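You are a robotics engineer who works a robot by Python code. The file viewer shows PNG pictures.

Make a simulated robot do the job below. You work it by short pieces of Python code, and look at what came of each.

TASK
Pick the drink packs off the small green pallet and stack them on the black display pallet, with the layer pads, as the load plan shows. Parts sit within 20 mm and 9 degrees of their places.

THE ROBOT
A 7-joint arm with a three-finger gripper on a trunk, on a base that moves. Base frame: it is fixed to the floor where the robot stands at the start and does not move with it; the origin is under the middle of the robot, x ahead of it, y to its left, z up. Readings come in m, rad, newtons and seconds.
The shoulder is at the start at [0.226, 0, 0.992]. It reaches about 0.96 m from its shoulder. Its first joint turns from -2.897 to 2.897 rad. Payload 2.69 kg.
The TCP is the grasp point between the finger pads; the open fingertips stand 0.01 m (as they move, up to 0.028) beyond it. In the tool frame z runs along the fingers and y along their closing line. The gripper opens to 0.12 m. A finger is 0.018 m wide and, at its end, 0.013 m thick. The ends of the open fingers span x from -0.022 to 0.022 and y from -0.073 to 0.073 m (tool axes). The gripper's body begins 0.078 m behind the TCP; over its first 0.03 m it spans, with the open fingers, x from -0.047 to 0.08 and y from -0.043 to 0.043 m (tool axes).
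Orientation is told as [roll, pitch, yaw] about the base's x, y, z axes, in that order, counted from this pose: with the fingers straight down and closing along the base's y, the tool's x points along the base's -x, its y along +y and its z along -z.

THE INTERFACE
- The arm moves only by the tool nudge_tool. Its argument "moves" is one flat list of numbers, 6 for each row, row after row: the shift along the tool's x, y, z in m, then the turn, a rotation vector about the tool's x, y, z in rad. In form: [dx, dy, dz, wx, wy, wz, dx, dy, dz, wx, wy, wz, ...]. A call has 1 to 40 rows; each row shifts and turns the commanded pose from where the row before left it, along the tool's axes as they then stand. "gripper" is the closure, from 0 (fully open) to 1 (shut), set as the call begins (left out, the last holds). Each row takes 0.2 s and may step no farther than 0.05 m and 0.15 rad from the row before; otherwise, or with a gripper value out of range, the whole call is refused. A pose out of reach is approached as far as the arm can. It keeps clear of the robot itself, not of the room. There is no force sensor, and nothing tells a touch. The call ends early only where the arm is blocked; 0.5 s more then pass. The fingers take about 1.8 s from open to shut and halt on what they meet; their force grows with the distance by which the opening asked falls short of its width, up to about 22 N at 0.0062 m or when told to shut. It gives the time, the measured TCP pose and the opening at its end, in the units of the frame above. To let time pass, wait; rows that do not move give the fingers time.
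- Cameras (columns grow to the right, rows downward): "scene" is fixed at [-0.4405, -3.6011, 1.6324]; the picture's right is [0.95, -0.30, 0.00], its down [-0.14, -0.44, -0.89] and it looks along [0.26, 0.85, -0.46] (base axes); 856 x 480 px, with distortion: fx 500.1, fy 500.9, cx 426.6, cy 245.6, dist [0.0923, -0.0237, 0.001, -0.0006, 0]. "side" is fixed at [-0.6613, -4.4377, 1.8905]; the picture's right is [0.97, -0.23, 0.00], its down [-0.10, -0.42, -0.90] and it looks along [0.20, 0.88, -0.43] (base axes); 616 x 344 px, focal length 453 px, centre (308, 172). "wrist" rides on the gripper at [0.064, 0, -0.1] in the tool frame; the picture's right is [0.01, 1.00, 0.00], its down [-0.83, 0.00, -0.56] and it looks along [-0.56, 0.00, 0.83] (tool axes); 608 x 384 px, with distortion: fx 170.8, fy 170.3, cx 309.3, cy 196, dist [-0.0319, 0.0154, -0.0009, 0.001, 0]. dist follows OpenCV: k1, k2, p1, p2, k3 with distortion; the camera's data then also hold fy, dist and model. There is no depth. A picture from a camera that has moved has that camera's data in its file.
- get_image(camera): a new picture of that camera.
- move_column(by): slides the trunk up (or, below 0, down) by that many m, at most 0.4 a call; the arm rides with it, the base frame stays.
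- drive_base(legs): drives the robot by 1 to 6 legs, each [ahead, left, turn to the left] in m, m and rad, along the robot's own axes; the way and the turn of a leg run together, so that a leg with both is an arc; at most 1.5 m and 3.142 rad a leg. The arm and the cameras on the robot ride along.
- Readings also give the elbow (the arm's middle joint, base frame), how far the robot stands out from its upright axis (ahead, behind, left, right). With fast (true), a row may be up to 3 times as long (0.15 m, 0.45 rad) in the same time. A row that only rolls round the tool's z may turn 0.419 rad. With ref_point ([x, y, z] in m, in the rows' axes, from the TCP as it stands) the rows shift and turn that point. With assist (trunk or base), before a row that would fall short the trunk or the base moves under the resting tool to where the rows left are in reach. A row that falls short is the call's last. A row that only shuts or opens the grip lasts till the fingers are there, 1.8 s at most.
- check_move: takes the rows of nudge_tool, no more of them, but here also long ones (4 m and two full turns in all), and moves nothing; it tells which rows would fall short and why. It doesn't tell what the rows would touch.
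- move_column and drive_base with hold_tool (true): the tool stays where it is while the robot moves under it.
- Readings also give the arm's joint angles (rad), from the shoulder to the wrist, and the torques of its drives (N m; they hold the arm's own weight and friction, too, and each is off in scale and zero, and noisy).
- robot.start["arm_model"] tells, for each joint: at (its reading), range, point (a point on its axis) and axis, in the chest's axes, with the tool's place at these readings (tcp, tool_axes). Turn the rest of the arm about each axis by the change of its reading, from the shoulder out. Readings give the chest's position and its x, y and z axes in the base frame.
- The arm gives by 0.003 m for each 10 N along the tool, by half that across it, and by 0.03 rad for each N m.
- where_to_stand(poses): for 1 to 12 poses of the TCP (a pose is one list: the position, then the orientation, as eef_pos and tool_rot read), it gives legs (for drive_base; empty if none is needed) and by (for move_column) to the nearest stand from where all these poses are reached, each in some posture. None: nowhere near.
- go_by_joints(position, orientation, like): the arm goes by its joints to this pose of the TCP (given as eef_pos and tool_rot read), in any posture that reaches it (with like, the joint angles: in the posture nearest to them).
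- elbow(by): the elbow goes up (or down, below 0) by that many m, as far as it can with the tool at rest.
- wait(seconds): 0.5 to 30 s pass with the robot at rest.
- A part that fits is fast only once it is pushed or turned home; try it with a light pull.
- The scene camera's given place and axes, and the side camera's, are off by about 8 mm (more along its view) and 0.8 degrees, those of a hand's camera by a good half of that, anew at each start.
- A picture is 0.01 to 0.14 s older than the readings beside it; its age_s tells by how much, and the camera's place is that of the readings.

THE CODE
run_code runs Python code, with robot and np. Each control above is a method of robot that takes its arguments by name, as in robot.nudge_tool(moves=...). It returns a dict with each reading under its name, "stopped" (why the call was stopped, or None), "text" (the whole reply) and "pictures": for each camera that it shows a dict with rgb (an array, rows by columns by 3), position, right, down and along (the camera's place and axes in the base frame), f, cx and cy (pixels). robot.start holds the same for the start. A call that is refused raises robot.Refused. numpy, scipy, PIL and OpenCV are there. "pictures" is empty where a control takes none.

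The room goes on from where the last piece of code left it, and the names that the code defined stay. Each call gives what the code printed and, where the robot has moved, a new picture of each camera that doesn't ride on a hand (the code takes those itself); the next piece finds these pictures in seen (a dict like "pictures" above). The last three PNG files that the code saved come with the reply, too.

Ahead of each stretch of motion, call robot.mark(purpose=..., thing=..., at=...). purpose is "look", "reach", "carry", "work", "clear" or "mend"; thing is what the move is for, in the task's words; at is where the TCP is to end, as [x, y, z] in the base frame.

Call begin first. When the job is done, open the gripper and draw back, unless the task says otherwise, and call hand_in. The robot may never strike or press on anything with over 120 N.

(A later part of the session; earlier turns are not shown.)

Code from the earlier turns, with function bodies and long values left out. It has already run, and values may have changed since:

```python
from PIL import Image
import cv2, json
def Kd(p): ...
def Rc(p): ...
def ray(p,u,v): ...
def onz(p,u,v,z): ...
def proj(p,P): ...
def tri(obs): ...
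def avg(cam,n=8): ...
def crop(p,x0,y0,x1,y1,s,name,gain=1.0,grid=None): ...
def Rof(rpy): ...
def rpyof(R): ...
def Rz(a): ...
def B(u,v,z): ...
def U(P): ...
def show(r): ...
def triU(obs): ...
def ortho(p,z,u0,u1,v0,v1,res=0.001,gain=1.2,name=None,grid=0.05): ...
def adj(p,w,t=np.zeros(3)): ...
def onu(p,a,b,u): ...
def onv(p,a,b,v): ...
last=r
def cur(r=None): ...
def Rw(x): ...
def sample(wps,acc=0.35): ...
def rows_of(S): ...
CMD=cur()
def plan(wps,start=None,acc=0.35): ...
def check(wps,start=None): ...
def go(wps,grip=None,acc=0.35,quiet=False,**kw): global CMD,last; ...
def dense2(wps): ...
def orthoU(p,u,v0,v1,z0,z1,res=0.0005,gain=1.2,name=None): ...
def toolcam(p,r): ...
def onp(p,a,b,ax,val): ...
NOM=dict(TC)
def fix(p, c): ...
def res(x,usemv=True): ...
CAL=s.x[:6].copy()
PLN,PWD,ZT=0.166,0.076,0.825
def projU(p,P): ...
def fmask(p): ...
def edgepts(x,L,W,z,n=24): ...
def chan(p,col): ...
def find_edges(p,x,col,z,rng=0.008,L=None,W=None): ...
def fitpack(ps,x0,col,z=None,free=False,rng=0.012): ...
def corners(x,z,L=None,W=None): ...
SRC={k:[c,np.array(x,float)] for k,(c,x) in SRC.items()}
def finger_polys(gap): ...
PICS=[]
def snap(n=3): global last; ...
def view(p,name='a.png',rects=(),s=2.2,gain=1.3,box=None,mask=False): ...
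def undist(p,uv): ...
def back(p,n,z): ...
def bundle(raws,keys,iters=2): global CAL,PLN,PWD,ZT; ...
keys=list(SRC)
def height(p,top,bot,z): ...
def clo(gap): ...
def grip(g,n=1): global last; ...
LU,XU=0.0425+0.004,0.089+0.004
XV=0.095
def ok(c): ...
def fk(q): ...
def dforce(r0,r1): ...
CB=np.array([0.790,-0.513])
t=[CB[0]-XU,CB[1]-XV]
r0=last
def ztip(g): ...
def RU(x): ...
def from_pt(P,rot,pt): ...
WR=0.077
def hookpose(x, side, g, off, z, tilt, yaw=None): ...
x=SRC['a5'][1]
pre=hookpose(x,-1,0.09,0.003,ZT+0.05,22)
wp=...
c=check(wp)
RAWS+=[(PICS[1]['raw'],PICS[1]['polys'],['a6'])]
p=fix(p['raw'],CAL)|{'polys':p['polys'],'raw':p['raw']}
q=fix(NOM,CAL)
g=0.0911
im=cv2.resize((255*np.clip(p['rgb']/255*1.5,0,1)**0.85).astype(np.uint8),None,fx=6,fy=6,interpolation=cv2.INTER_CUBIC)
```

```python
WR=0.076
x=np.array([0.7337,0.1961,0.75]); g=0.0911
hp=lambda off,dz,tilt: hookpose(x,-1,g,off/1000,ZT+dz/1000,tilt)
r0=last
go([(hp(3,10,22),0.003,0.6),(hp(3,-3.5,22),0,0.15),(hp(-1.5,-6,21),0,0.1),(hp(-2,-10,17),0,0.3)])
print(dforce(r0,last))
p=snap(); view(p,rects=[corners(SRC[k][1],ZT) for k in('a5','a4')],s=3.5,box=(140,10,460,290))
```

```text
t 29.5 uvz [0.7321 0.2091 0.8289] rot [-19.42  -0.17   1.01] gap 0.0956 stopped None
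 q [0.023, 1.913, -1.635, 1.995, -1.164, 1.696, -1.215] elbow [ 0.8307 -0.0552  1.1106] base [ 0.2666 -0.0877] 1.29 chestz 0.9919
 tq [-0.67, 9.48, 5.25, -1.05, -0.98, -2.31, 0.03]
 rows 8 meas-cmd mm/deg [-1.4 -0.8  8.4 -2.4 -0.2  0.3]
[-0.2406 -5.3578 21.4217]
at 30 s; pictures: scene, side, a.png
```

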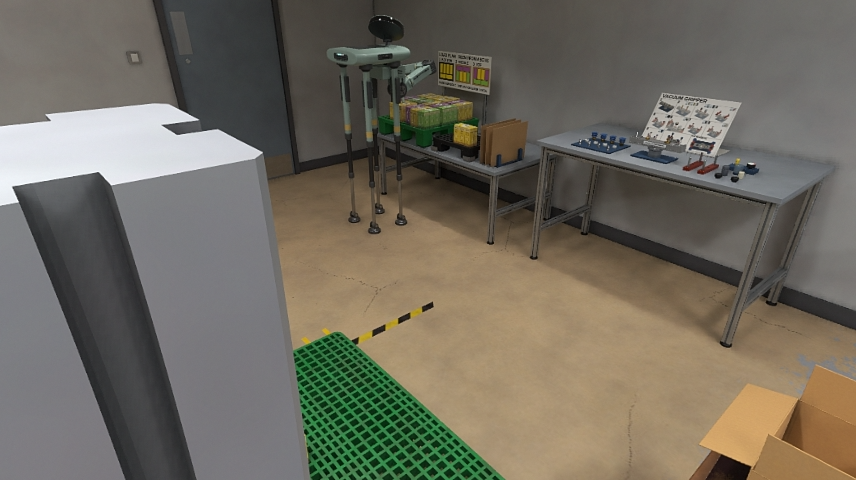

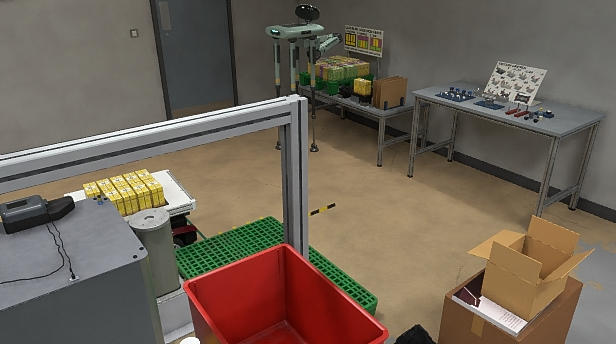

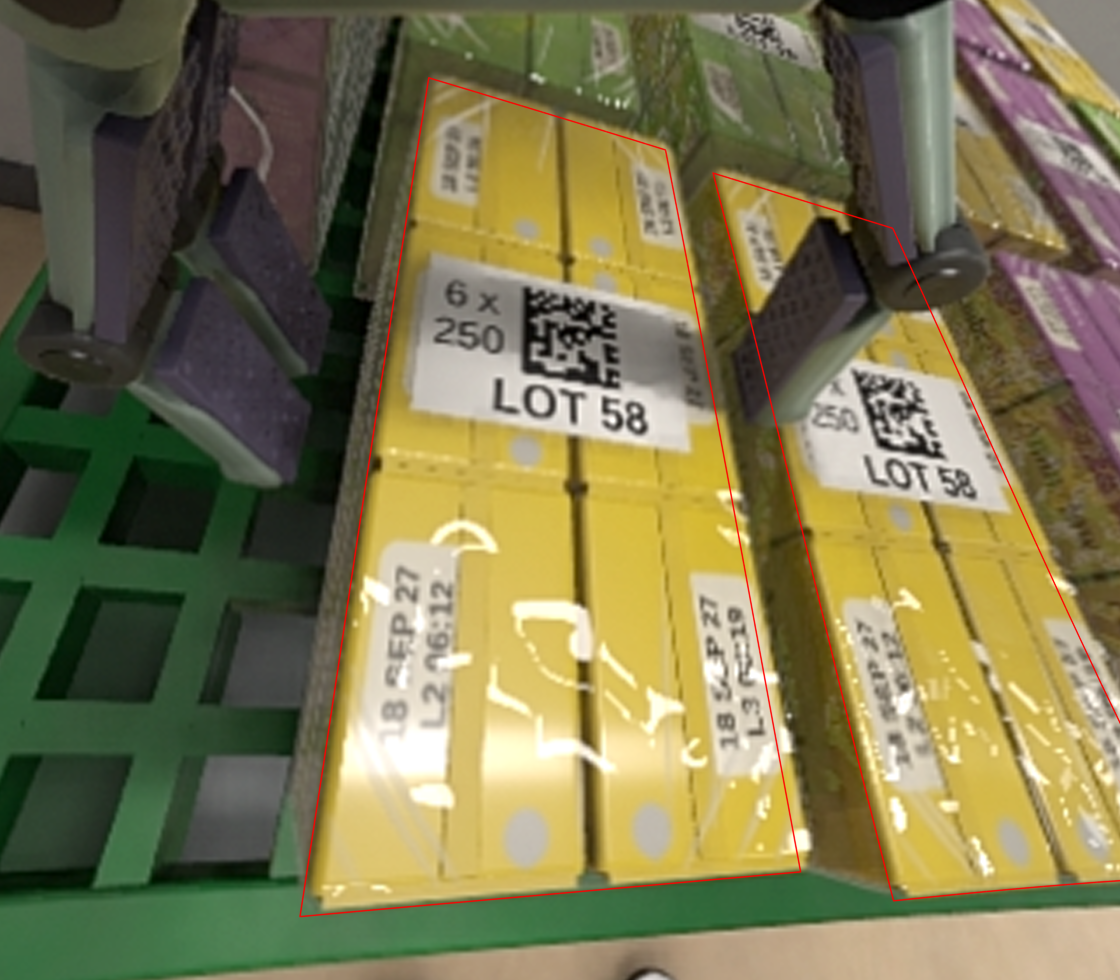

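```python
p=snap(8)
crop(p,195,150,275,230,14,'a.png',1.5,10)
ortho(p,ZT,0.68,0.79,0.10,0.21,0.0001,1.3,name='b.png',grid=0.01)
for k in('a5','a4'): print(k,fitpack([p],SRC[k][1],'Y',free=True))
S=sample([(pre,0,1),(hp(3,10,22),0.003,0.6),(hp(3,-3.5,22),0,0.15),(hp(-1.5,-6,21),0,0.1),(hp(-2,-10,17),0,0.3)])
for s_ in S: print((s_[:3]+RU(s_)@[0,-g/2,ztip(g)]-[0,0.1581,ZT])[1:]*1000)
```

```text
a5 {'x': array([0.7351, 0.1948, 0.7187]), 'dims': array([0.166 , 0.0734]), 'n': array([24, 24, 12, 12]), 'rms': 0.3307923090789965}
a4 {'x': array([0.7323, 0.1051, 1.1166]), 'dims': array([0.1665, 0.0751]), 'n': array([20, 14,  4, 12]), 'rms': 0.21696145650580176}
[-3.3862 49.1218]
[-3.3079 41.2611]
[-3.0905 19.4346]
[-2.9965  6.237 ]
[-2.9965 -0.7275]
[-0.9147 -4.6578]
[ 1.5417 -6.3965]
[ 1.8107 -8.679 ]
[  2.0031 -10.    ]
at 30 s; pictures: a.png, b.png
```

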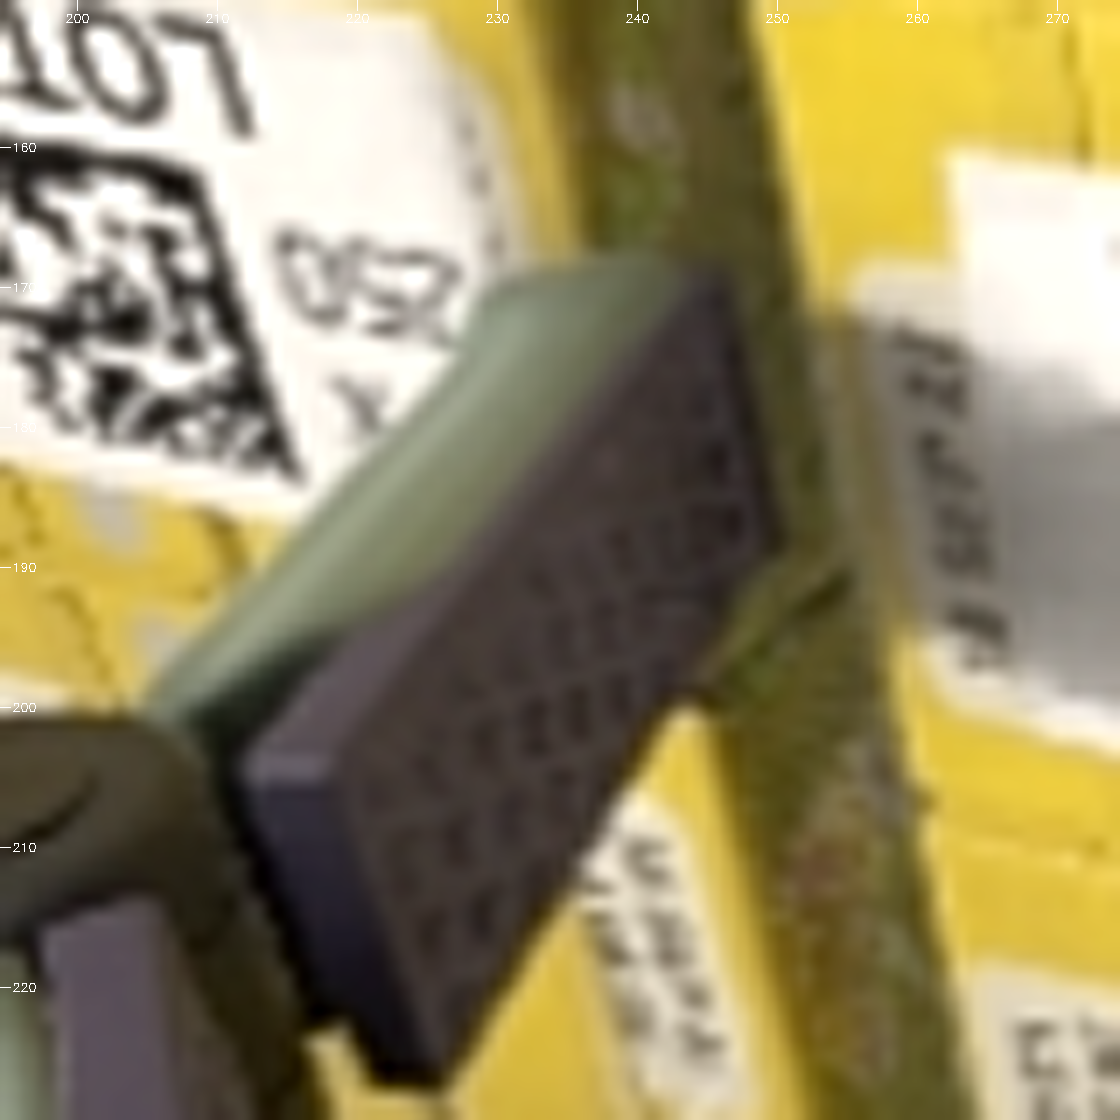

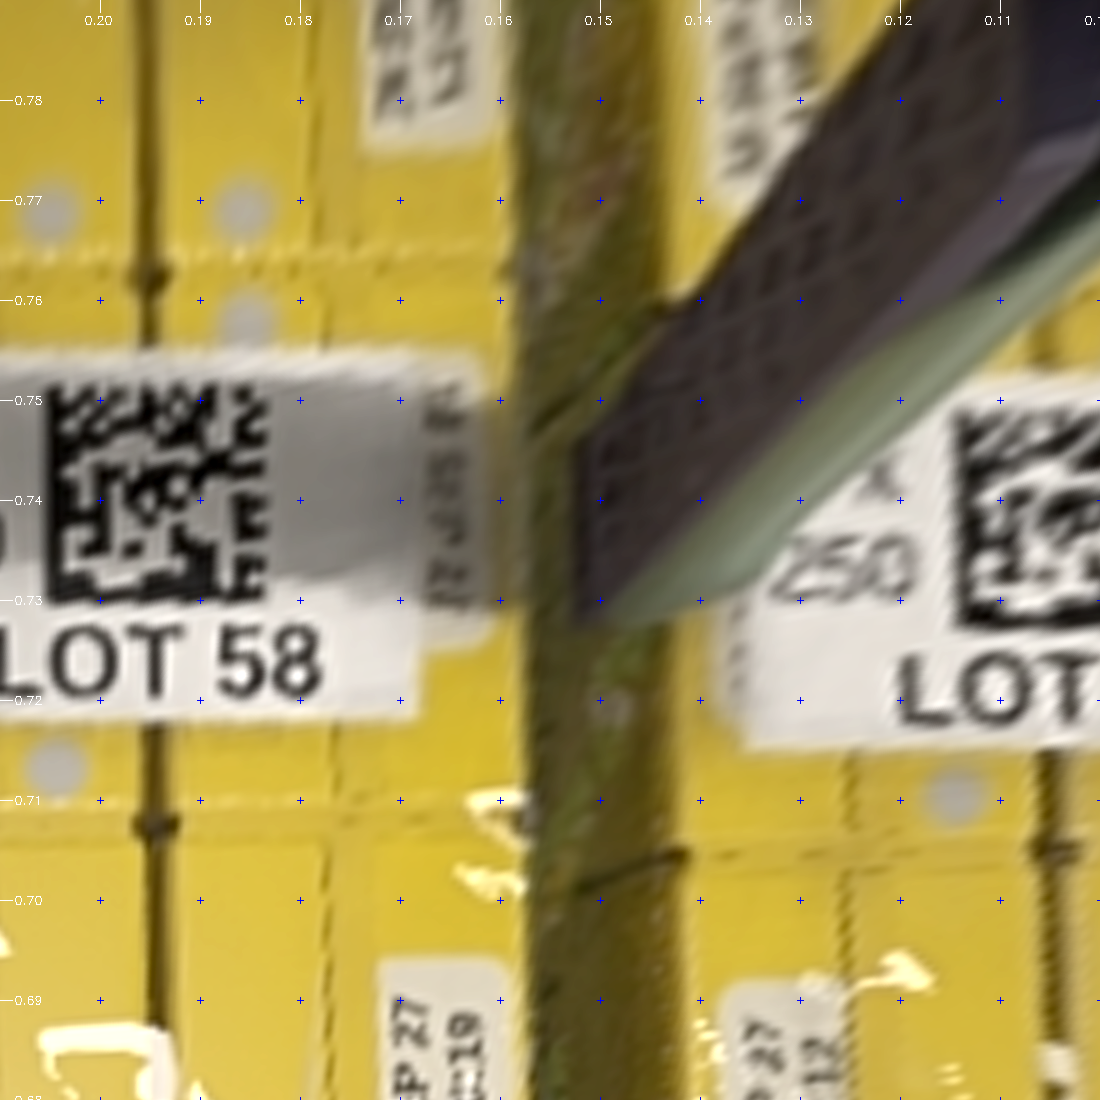

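```python
q=fix(NOM,CAL)
for xx in (0.009,0.007):
    o=onp(q,245.3,168.8,0,0.0084); print('pad corner',o)
    print([tuple(((onp(q,*uv,0,xx)-o)[1:]*1000).round(1).tolist()) for uv in [(243,168),(239,167.8),(234,169.2),(230,170.5),(227,175),(220,183),(205,199)]])
crop(p,365,135,475,215,11,'a.png',1.5,10)
print(U(p['position']),cur())
for z in (0.8236,0.825,0.8265):
    for k in('a5','a4'): print(z,k,fitpack([p],SRC[k][1],'Y',z=z,free=True))
```

```text
pad corner [ 0.0084 -0.0483  0.0181]
[(-1.7, 0.1), (-4.8, 0.5), (-7.7, -2.0), (-9.8, -4.2), (-9.0, -11.7), (-8.9, -23.2), (-9.2, -41.4)]
pad corner [ 0.0084 -0.0483  0.0181]
[(-3.6, 4.7), (-6.9, 5.1), (-9.8, 2.5), (-12.0, 0.1), (-11.2, -7.6), (-11.1, -19.5), (-11.4, -38.4)]
[0.6708 0.2388 0.9226] [  0.7321   0.2091   0.8289 -19.4233  -0.1719   1.0069]
0.8236 a5 {'x': array([0.735 , 0.1948, 0.7064]), 'dims': array([0.1658, 0.0734]), 'n': array([24, 24, 12, 12]), 'rms': 0.2877416288714642}
0.8236 a4 {'x': array([0.7322, 0.1051, 1.137 ]), 'dims': array([0.1665, 0.0751]), 'n': array([20, 14,  4, 12]), 'rms': 0.16419571368227986}
0.825 a5 {'x': array([0.7342, 0.1954, 0.7244]), 'dims': array([0.1635, 0.0723]), 'n': array([24, 24, 12, 12]), 'rms': 0.2709627573725654}
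0.825 a4 {'x': array([0.7313, 0.107 , 1.127 ]), 'dims': array([0.1641, 0.074 ]), 'n': array([20, 14,  4, 12]), 'rms': 0.20044941463789245}
0.8265 a5 {'x': array([0.7332, 0.1961, 0.7127]), 'dims': array([0.161 , 0.0712]), 'n': array([24, 24, 12, 12]), 'rms': 0.2763715095085395}
0.8265 a4 {'x': array([0.7305, 0.109 , 1.1386]), 'dims': array([0.1617, 0.0728]), 'n': array([20, 14,  4, 12]), 'rms': 0.13730406727257793}
at 30 s; pictures: a.png
```

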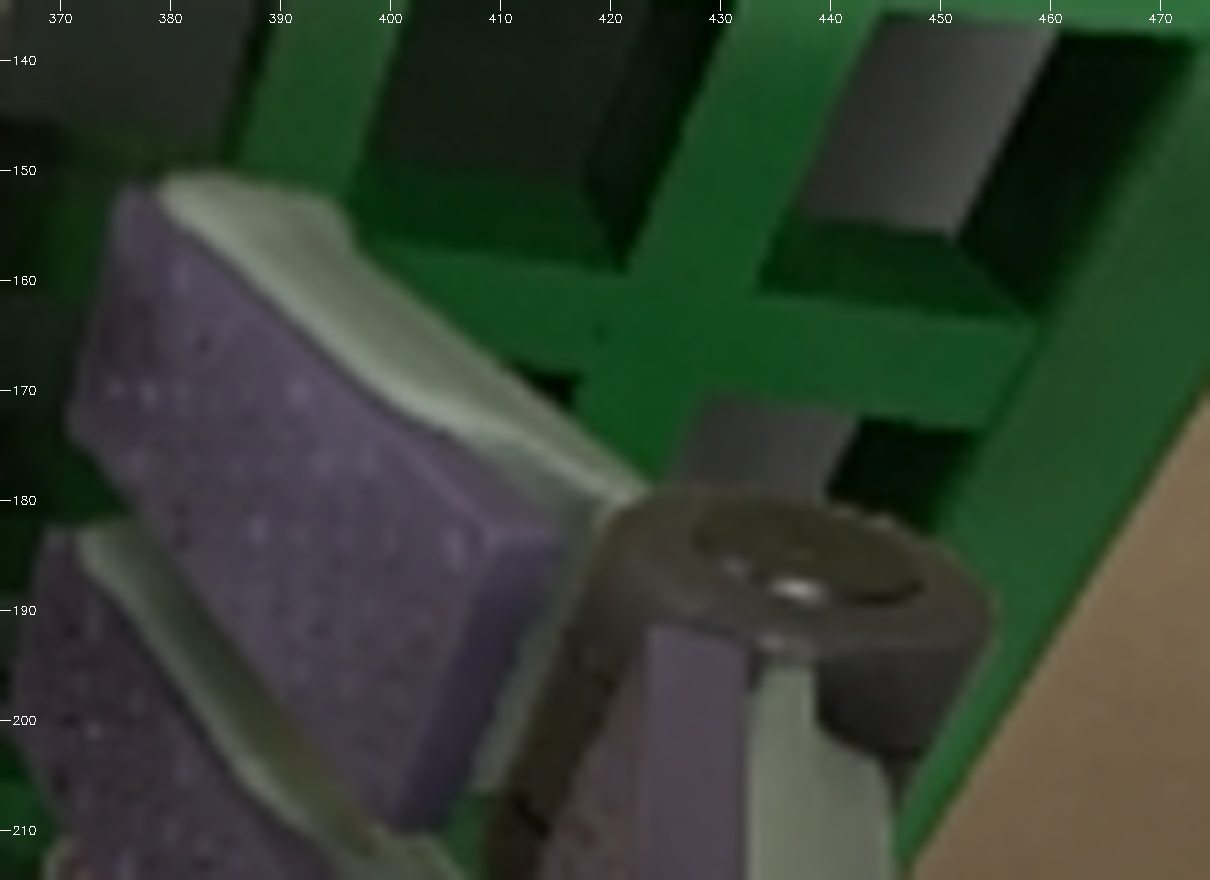

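```python
def steps(poses,grip=None):
    global last,CMD
    S=np.array([CMD]+[np.array(x_,float) for x_ in poses]); a=dict(moves=rows_of(S))
    if grip is not None: a['gripper']=float(grip)
    last=robot.nudge_tool(**a); CMD=S[-1].copy(); show(last)
    e=cur()-CMD; print(' meas-cmd mm/deg',np.round(e*[1000,1000,1000,1,1,1],1))
WR=0.077; ZC=0.826; ZT=0.8245
x=np.array([0.7337,0.1957,0.75]); g=0.098
hp=lambda off,dz,tilt: hookpose(x,-1,g,off/1000,ZC+dz/1000,tilt)
robot.mark(purpose='mend',thing='yellow drink pack',at=B(x[0],x[1],0.812).tolist())
steps([hp(2,3,21),hp(4,3,28),hp(4,0,28),hp(4,-3.5,28)],grip=clo(0.0972))
print(dforce(r0,last))
p=snap(); view(p,rects=[corners(SRC[k][1],ZT) for k in('a5','a4')],s=3.5,box=(140,10,460,290))
for k in('a5','a4'): print(k,fitpack([p],SRC[k][1],'Y',free=True))
c_=cur(); print('corner',c_[:3]+RU(c_)@[0,-last['finger_gap']/2,ztip(last['finger_gap'])])
```

```text
t 30.8 uvz [0.7317 0.2052 0.819 ] rot [-28.48   0.17   0.95] gap 0.0997 stopped None
 q [-0.077, 1.916, -1.731, 1.911, -1.119, 1.78, -1.225] elbow [ 0.8255 -0.0222  1.1104] base [ 0.2666 -0.0877] 1.29 chestz 0.9908
 tq [0.11, 13.43, 8.17, -1.09, 0.04, -0.32, 0.07]
 meas-cmd mm/deg [-1.9 -0.2  2.6 -0.5  0.2  0.2]
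[0.767  0.5432 5.5985]
a5 {'x': array([0.733 , 0.196 , 0.6696]), 'dims': array([0.1639, 0.0727]), 'n': array([24, 24, 11, 12]), 'rms': 0.2511962741427095}
a4 {'x': array([0.7308, 0.106 , 1.0969]), 'dims': array([0.1641, 0.0739]), 'n': array([22, 14,  6,  6]), 'rms': 0.24225713569500923}
corner [0.7325 0.1526 0.8265]
at 31 s; pictures: scene, side, a.png
```

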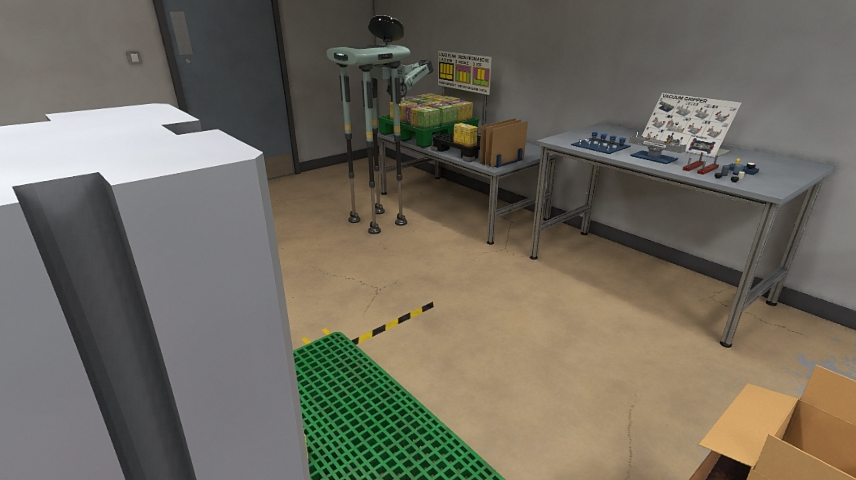

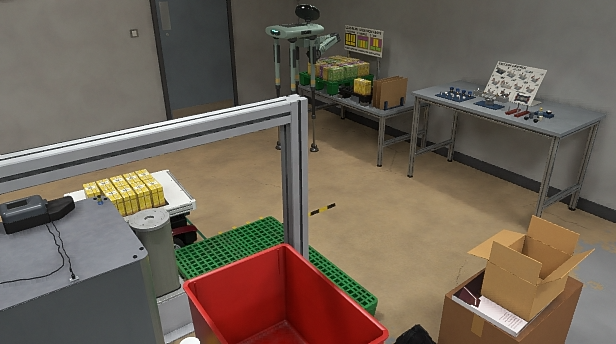

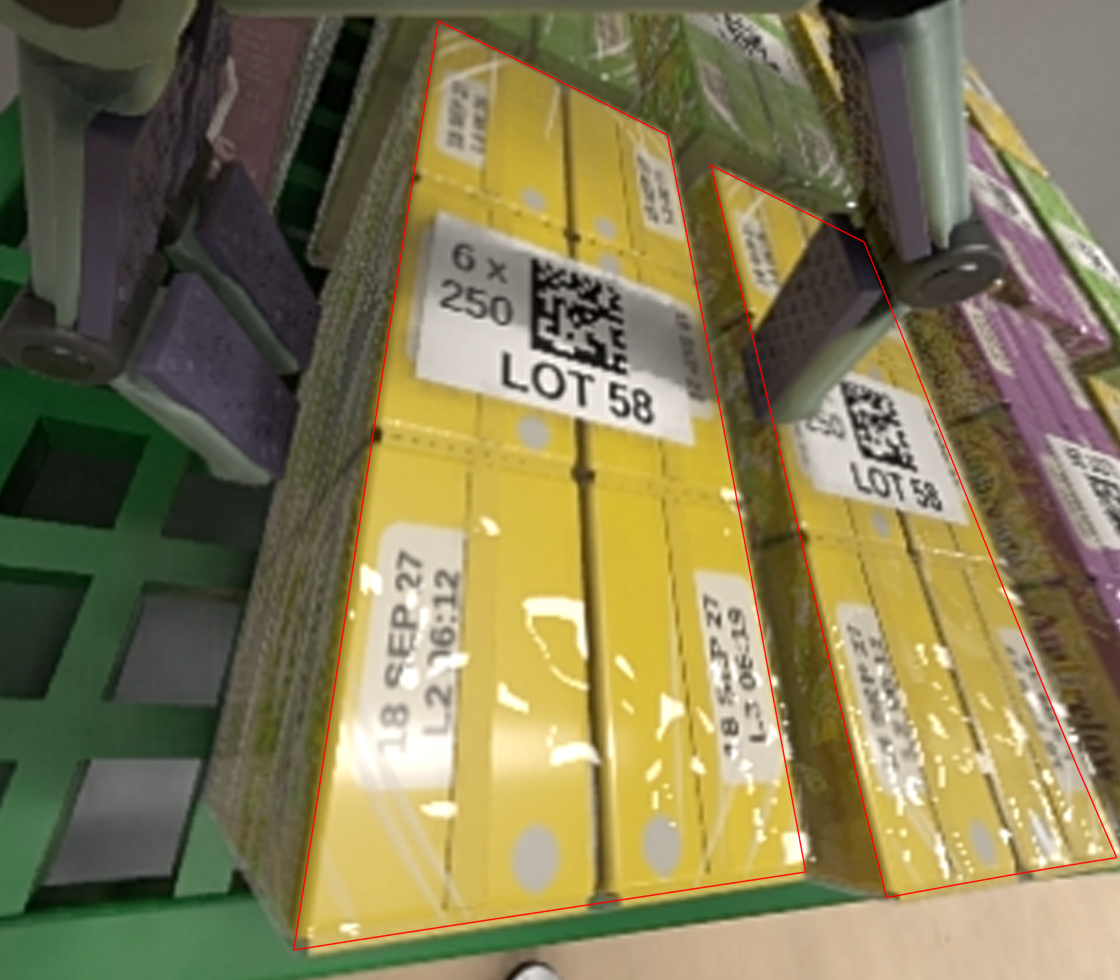

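```python
steps([hp(1,-3.5,28),hp(-2,-4.5,28),hp(-4,-5,28)])
print(dforce(r0,last))
p=snap(); view(p,rects=[corners(SRC[k][1],ZT) for k in('a5','a4')],s=3.5,box=(140,10,460,290))
for k in('a5','a4'): print(k,fitpack([p],SRC[k][1],'Y',free=True))
c_=cur(); print('corner',c_[:3]+RU(c_)@[0,-last['finger_gap']/2,ztip(last['finger_gap'])])
```

```text
t 31.6 uvz [0.7336 0.2121 0.8155] rot [-28.13   0.23   0.95] gap 0.0988 stopped None
 q [-0.091, 1.908, -1.737, 1.895, -1.126, 1.777, -1.225] elbow [ 0.8262 -0.0163  1.1034] base [ 0.2666 -0.0877] 1.29 chestz 0.9907
 tq [0.12, 15.63, 10.68, -1.66, -0.31, -0.36, 0.04]
 meas-cmd mm/deg [ 0.1 -1.3  0.6 -0.1  0.2  0.2]
[ 0.1393 -0.6242 -2.4221]
a5 {'x': array([0.7343, 0.1968, 0.8746]), 'dims': array([0.1661, 0.0732]), 'n': array([24, 24, 11, 11]), 'rms': 0.15423918609356918}
a4 {'x': array([0.7319, 0.1054, 1.1881]), 'dims': array([0.1642, 0.0737]), 'n': array([19, 15,  5,  4]), 'rms': 0.16769631810380914}
corner [0.7345 0.1597 0.8222]
at 32 s; pictures: scene, side, a.png
```

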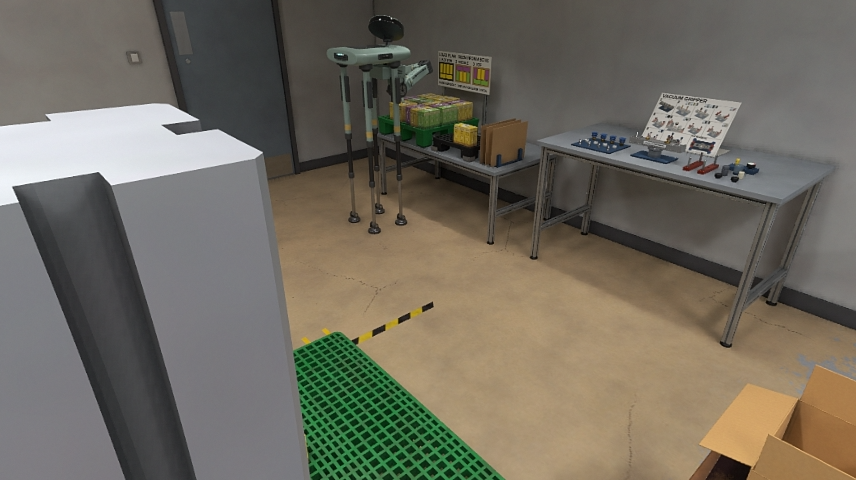

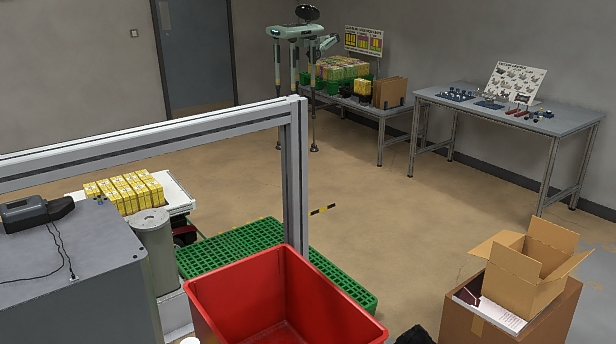

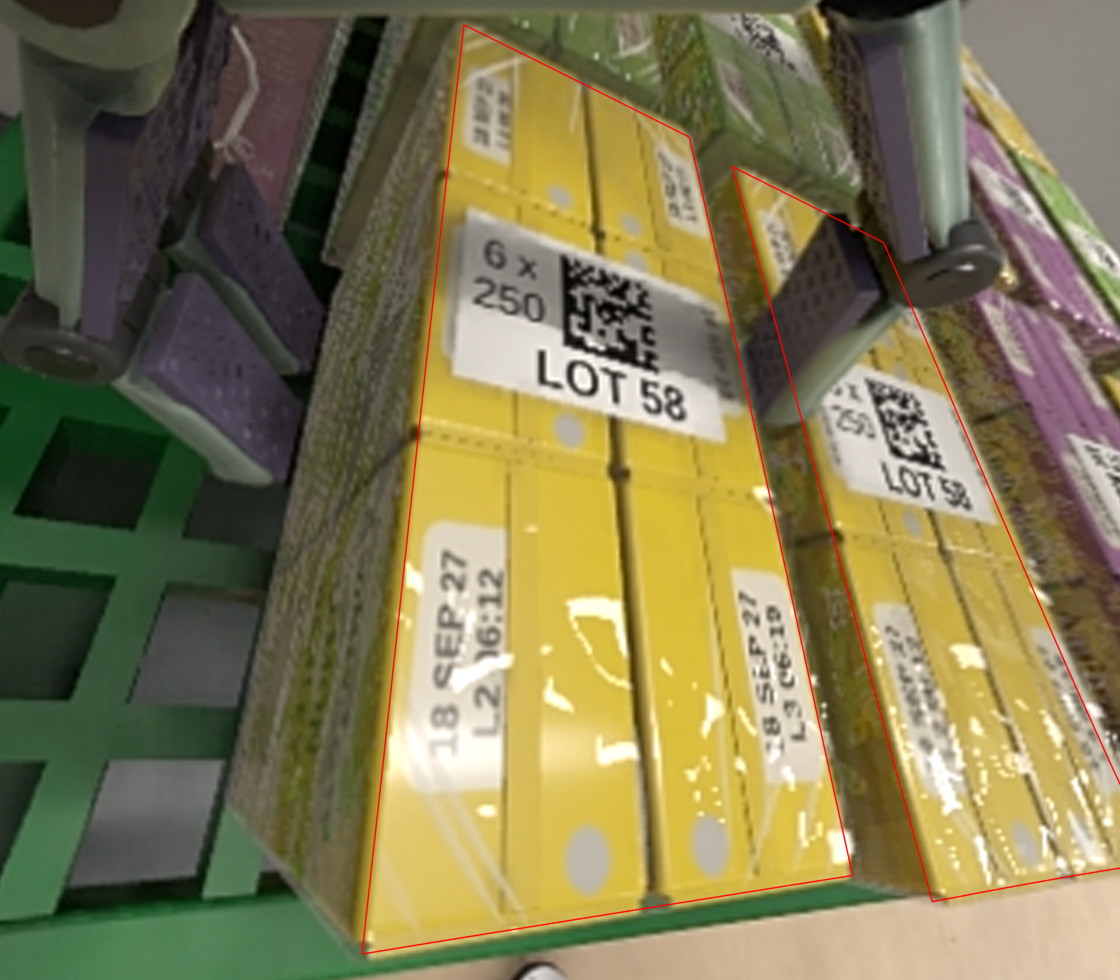

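```python
steps([hp(-5,-7,26),hp(-5,-11,21),hp(-5,-15,15)])
print(dforce(r0,last))
c_=cur(); print('corner',c_[:3]+RU(c_)@[0,-last['finger_gap']/2,ztip(last['finger_gap'])])
if c_[2]-CMD[2]<0.004:
    robot.mark(purpose='reach',thing='yellow drink pack',at=B(x[0],x[1]+0.01,0.812).tolist())
    steps([hp(-5,-21,9),hp(-5,-28,3),hp(-5,-33,0)]); print(dforce(r0,last))
p=snap(); view(p,rects=[corners(SRC[k][1],ZT) for k in('a5','a4')])
for k in('a5','a4'): print(k,fitpack([p],SRC[k][1],'Y',free=True))
```

```text
t 32.7 uvz [0.734  0.2137 0.8192] rot [-15.41  -0.06   0.89] gap 0.1001 stopped None
 q [0.054, 1.904, -1.634, 2.026, -1.199, 1.623, -1.215] elbow [ 0.8333 -0.0682  1.1062] base [ 0.2666 -0.0877] 1.29 chestz 0.9907
 tq [-0.21, 12.88, 9.73, -1.27, -0.38, -0.95, 0.05]
 meas-cmd mm/deg [ 0.6 -0.8  2.4 -0.4 -0.1  0.1]
[ 1.2064 -2.9251  4.9812]
corner [0.7349 0.1605 0.8148]
t 33.7 uvz [0.7315 0.2125 0.8122] rot [0.06 0.   1.06] gap 0.0974 stopped None
 q [0.243, 1.852, -1.546, 2.199, -1.328, 1.426, -1.199] elbow [ 0.8354 -0.1291  1.0932] base [ 0.2667 -0.0876] 1.29 chestz 0.9904
 tq [1.74, 12.57, 7.98, -0.52, 0.03, 0.44, 0.04]
 meas-cmd mm/deg [-2.   1.3  0.1  0.1  0.   0.3]
[0.3187 2.4054 5.8367]
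a5 {'x': array([0.733 , 0.2   , 0.6497]), 'dims': array([0.1623, 0.0716]), 'n': array([23, 22, 12, 12]), 'rms': 0.07225641960387272}
a4 {'x': array([0.7305, 0.109 , 1.1409]), 'dims': array([0.1632, 0.0706]), 'n': array([12, 13,  0,  0]), 'rms': 0.0322343939401161}
at 34 s; pictures: scene, side, a.png
```

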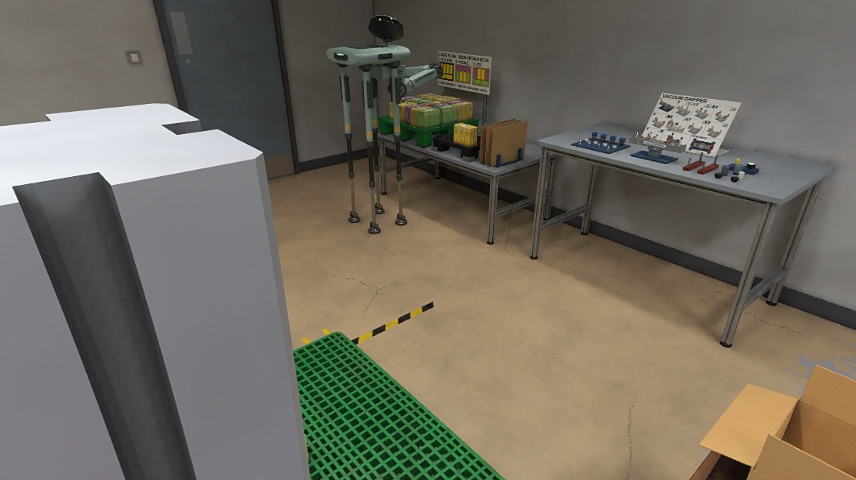

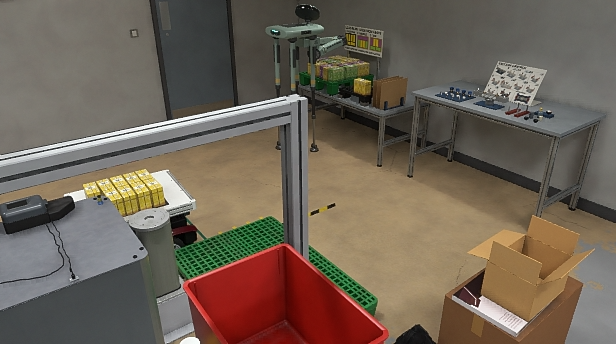

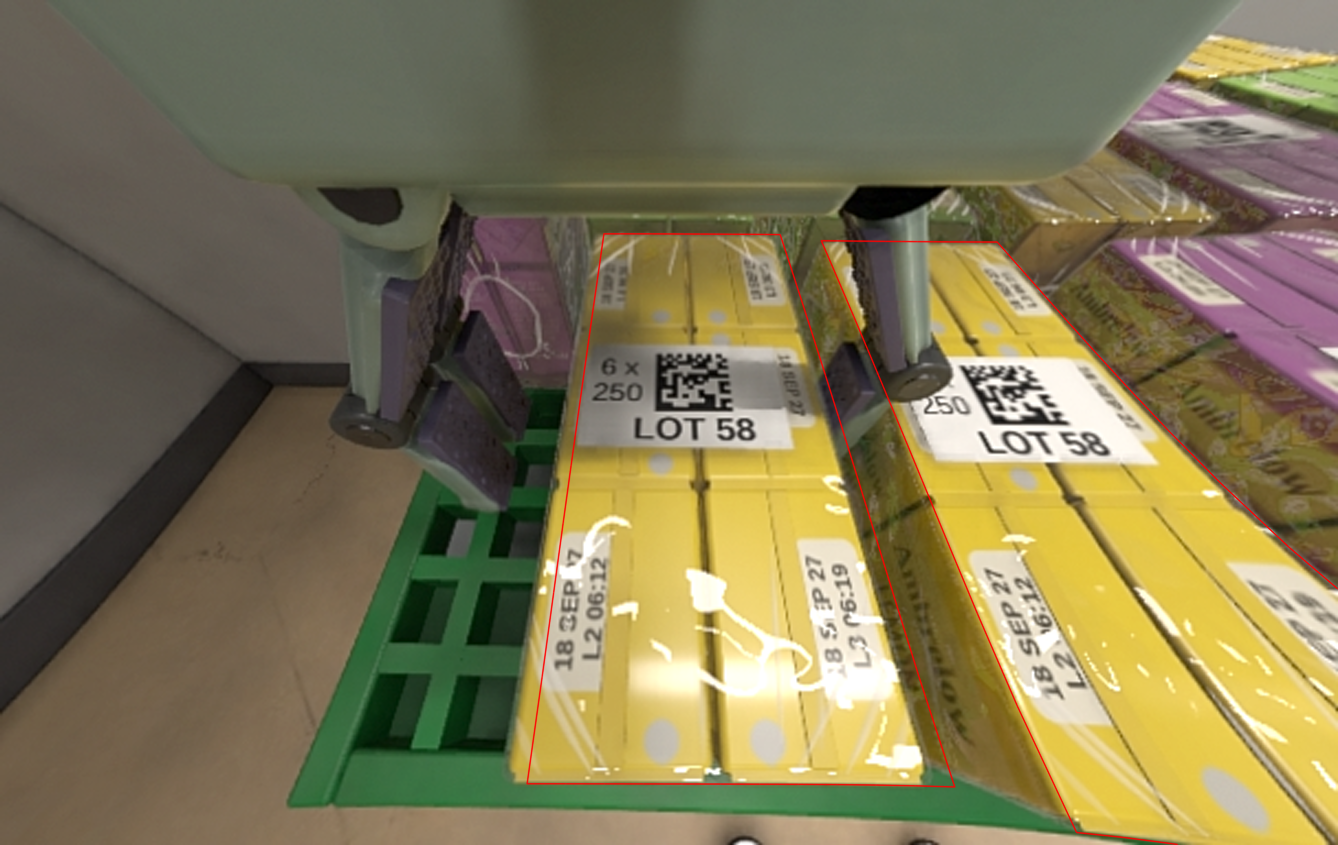

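```python
def inhand(p,col,z0=None):
    # pack's top face against the hand: offsets along/across (mm), turn (deg), top above TCP (mm)
    c_=p['pose']; best=None
    for it,z in enumerate([c_[2]+0.0125]):
        for j in range(3):
            f=fitpack([p],[c_[0],c_[1],c_[5]],col,z=z,free=True,rng=0.008)
            if f is None: return None
            cz=U(p['position'])[2]; z=cz-(cz-z)*0.0725/f['dims'][1] if j<2 else z
    a=np.radians(c_[5]); d=f['x'][:2]-c_[:2]
    o=np.array([d@[np.cos(a),np.sin(a)]*1000,d@[-np.sin(a),np.cos(a)]*1000,f['x'][2]-c_[5],(z-c_[2])*1000]); print(' inhand',o.round(1),f['dims'],f['n']); return o
a=CMD.copy(); a[1]-=0.005
steps([a,a,a],grip=0.5)
p=snap(); view(p,rects=[corners([cur()[0],cur()[1],cur()[5]],ZT)])
inhand(p,'Y'); inhand(PICS[2],'Y'); inhand(PICS[3],'Y'); inhand(PICS[4],'Y')
```

```text
t 34.4 uvz [0.7318 0.2048 0.813 ] rot [-0.23  0.    0.89] gap 0.0749 stopped None
 q [0.26, 1.854, -1.545, 2.217, -1.33, 1.428, -1.201] elbow [ 0.8369 -0.136   1.0924] base [ 0.2667 -0.0878] 1.29 chestz 0.991
 tq [-0.07, 11.66, 10.14, -1.02, -0.18, -0.84, -0.03]
 meas-cmd mm/deg [-1.7 -1.4  0.9 -0.2  0.   0.1]
 inhand [ 1.2 -1.6 -0.1 11.7] [0.164  0.0725] [17 22 12 12]
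 inhand [-0.8 -0.9 -0.5 11.8] [0.1632 0.0725] [13 20  9  0]
 inhand [ 0.4 -0.2 -0.   9.9] [0.1643 0.0725] [18 20 12 12]
 inhand [ 0.  -1.1 -0.1 11. ] [0.1645 0.0725] [18 20 12 12]
at 34 s; pictures: scene, side, a.png
```

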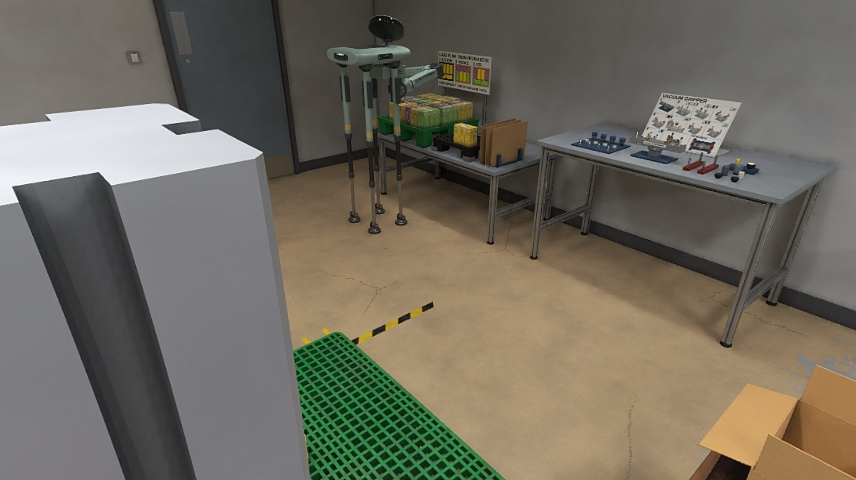

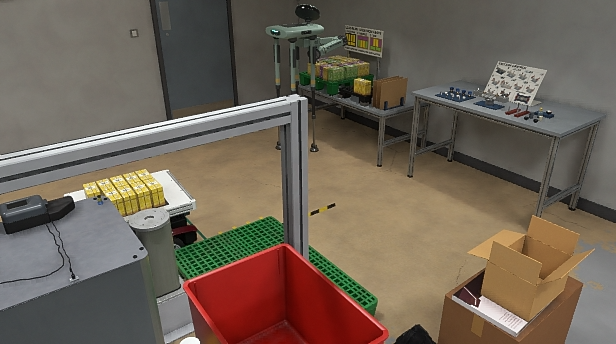

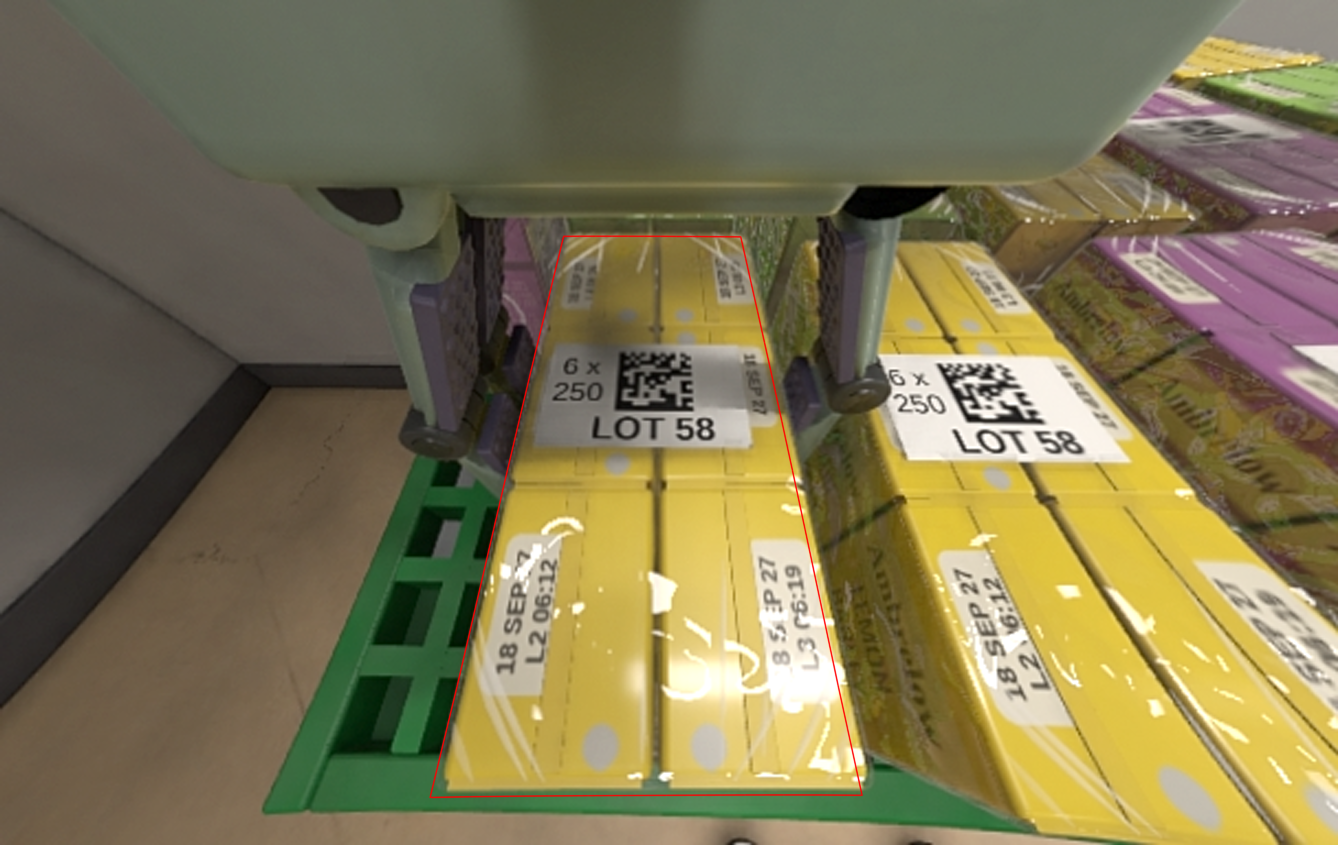

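```python
def virt(p):
    # the picture as seen from a hand at the table-frame origin, fingers down: free of reading noise
    q=fix(NOM,CAL); R=Rw(np.zeros(6)); v={k:p[k] for k in('rgb','f','cx','cy','fy','dist','polys')}
    for k in('right','down','along','position'): v[k]=R@q[k]
    return v
def inhand(p,col):
    v=virt(p); z=0.0115; cz=U(v['position'])[2]
    for j in range(3):
        f=fitpack([v],[0,0,0],col,z=z,free=True,rng=0.008)
        if f is None: print(' inhand none'); return None
        if j<2: z=cz-(cz-z)*{'Y':0.0725,'G':0.0725,'P':0.0715}[col]/f['dims'][1]
    o=np.array([f['x'][0]*1000,f['x'][1]*1000,f['x'][2],z*1000]); print(' inhand along,across,turn,top',o.round(1),f['dims'],f['n']); return o
for i in(1,2,3,4,-1): inhand(PICS[i],'Y')
def carry_wp(t,yaw,zc,zl,via,rad=(0.07,0.07),start=None):
    s=CMD if start is None else start
    wp=[([s[0],s[1],zl,0,0,s[5]],(zl-(s[2]+0.138),0.08),0.7)]
    for w in via: wp.append((w,0.25,0.9))
    wp+=[([t[0],t[1],max(zl,zc+0.06) if not via else via[-1][2],0,0,yaw],rad,0.9),([t[0],t[1],zc+0.008,0,0,yaw],0,0.7),([t[0],t[1],zc-0.0035,0,0,yaw],0,0.15)]
    return wp
t=[CB[0]-XU-0.0005,CB[1]+XV+0.002]
wp=carry_wp(t,-90,0.7745,0.99,[[0.86,-0.12,0.99,0,0,-45]])
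print(plan(wp,acc=0.25)[-14:].round(3)); c=check(wp)
```

```text
inhand along,across,turn,top [-0.2 -0.4 -0.2 12.4] [0.1653 0.0725] [13 22 12 12]
 inhand along,across,turn,top [-0.6 -0.4 -0.2 12.4] [0.1645 0.0725] [12 20  8 12]
 inhand along,across,turn,top [-0.6 -0.1 -0.1 12.5] [0.1645 0.0725] [18 19 12 12]
 inhand along,across,turn,top [-0.6 -0.1 -0.1 12.5] [0.1647 0.0725] [18 19 12 12]
 inhand along,across,turn,top [ 1.6 -0.2 -0.  13. ] [0.1634 0.0725] [17 22 12 12]
[[  0.793  -0.237   0.99    0.      0.    -62.876]
 [  0.774  -0.276   0.99    0.      0.    -68.681]
 [  0.753  -0.313   0.99    0.      0.    -74.38 ]
 [  0.733  -0.351   0.99    0.      0.    -80.079]
 [  0.713  -0.386   0.983   0.      0.    -85.5  ]
 [  0.7    -0.41    0.958   0.      0.    -89.052]
 [  0.697  -0.416   0.924   0.      0.    -89.994]
 [  0.697  -0.416   0.89    0.      0.    -90.   ]
 [  0.697  -0.416   0.857   0.      0.    -90.   ]
 [  0.697  -0.416   0.824   0.      0.    -90.   ]
 [  0.697  -0.416   0.798   0.      0.    -90.   ]
 [  0.697  -0.416   0.783   0.      0.    -90.   ]
 [  0.697  -0.416   0.776   0.      0.    -90.   ]
 [  0.697  -0.416   0.771   0.      0.    -90.   ]]
30 rows: every row is in reach
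at 34 s; pictures: scene, side
```

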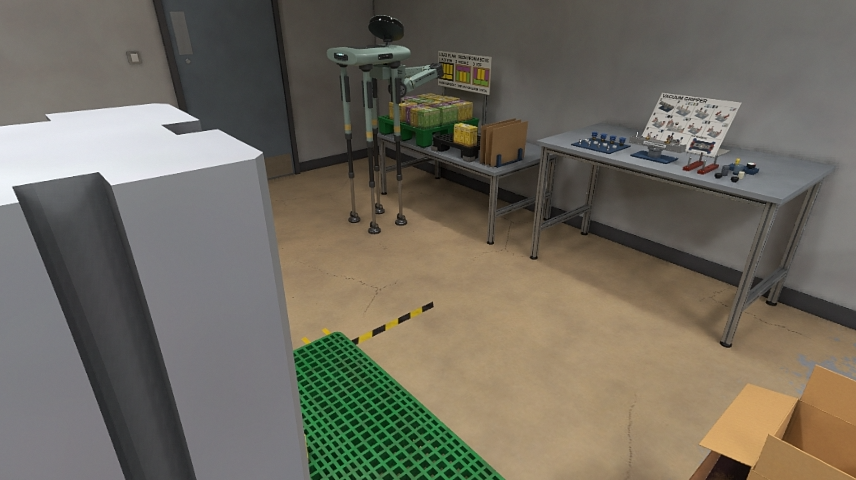

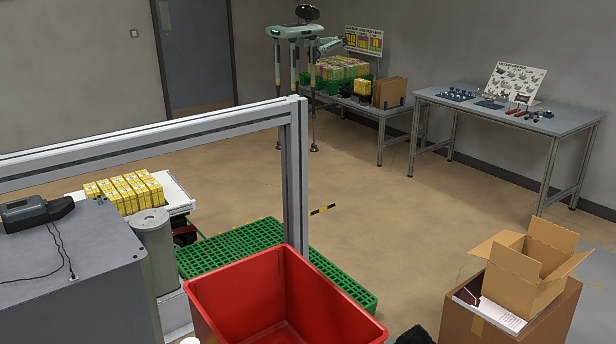

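```python
robot.mark(purpose='carry',thing='yellow drink pack',at=B(t[0],t[1],0.773).tolist())
go(wp,acc=0.25)
p=snap(); inhand(p,'Y')
ZL1=0.7855
DST={'1a':['Y',np.array([0.6973,-0.6078,-90.])]}
print(fitpack([p],DST['1a'][1],'Y',z=ZL1,free=True))
view(p,rects=[corners(cur()[[0,1,5]],ZL1),corners(DST['1a'][1],ZL1)])
```

```text
t 40.7 uvz [ 0.6975 -0.4178  0.773 ] rot [ -0.23  -0.06 -89.98] gap 0.0749 stopped None
 q [2.089, 1.278, -1.374, 2.201, -1.703, 1.901, -1.494] elbow [ 0.3534 -0.4054  0.8984] base [ 0.2666 -0.0877] 1.29 chestz 0.9939
 tq [0.72, 14.64, 12.11, 1.77, 0.1, -0.29, 0.0]
 rows 30 meas-cmd mm/deg [ 1.  -1.8  2.  -0.2 -0.1  0. ]
 inhand along,across,turn,top [ 1.6 -0.2  0.  12.7] [0.1635 0.0725] [18 16 12 12]
None
at 41 s; pictures: scene, side, a.png
```

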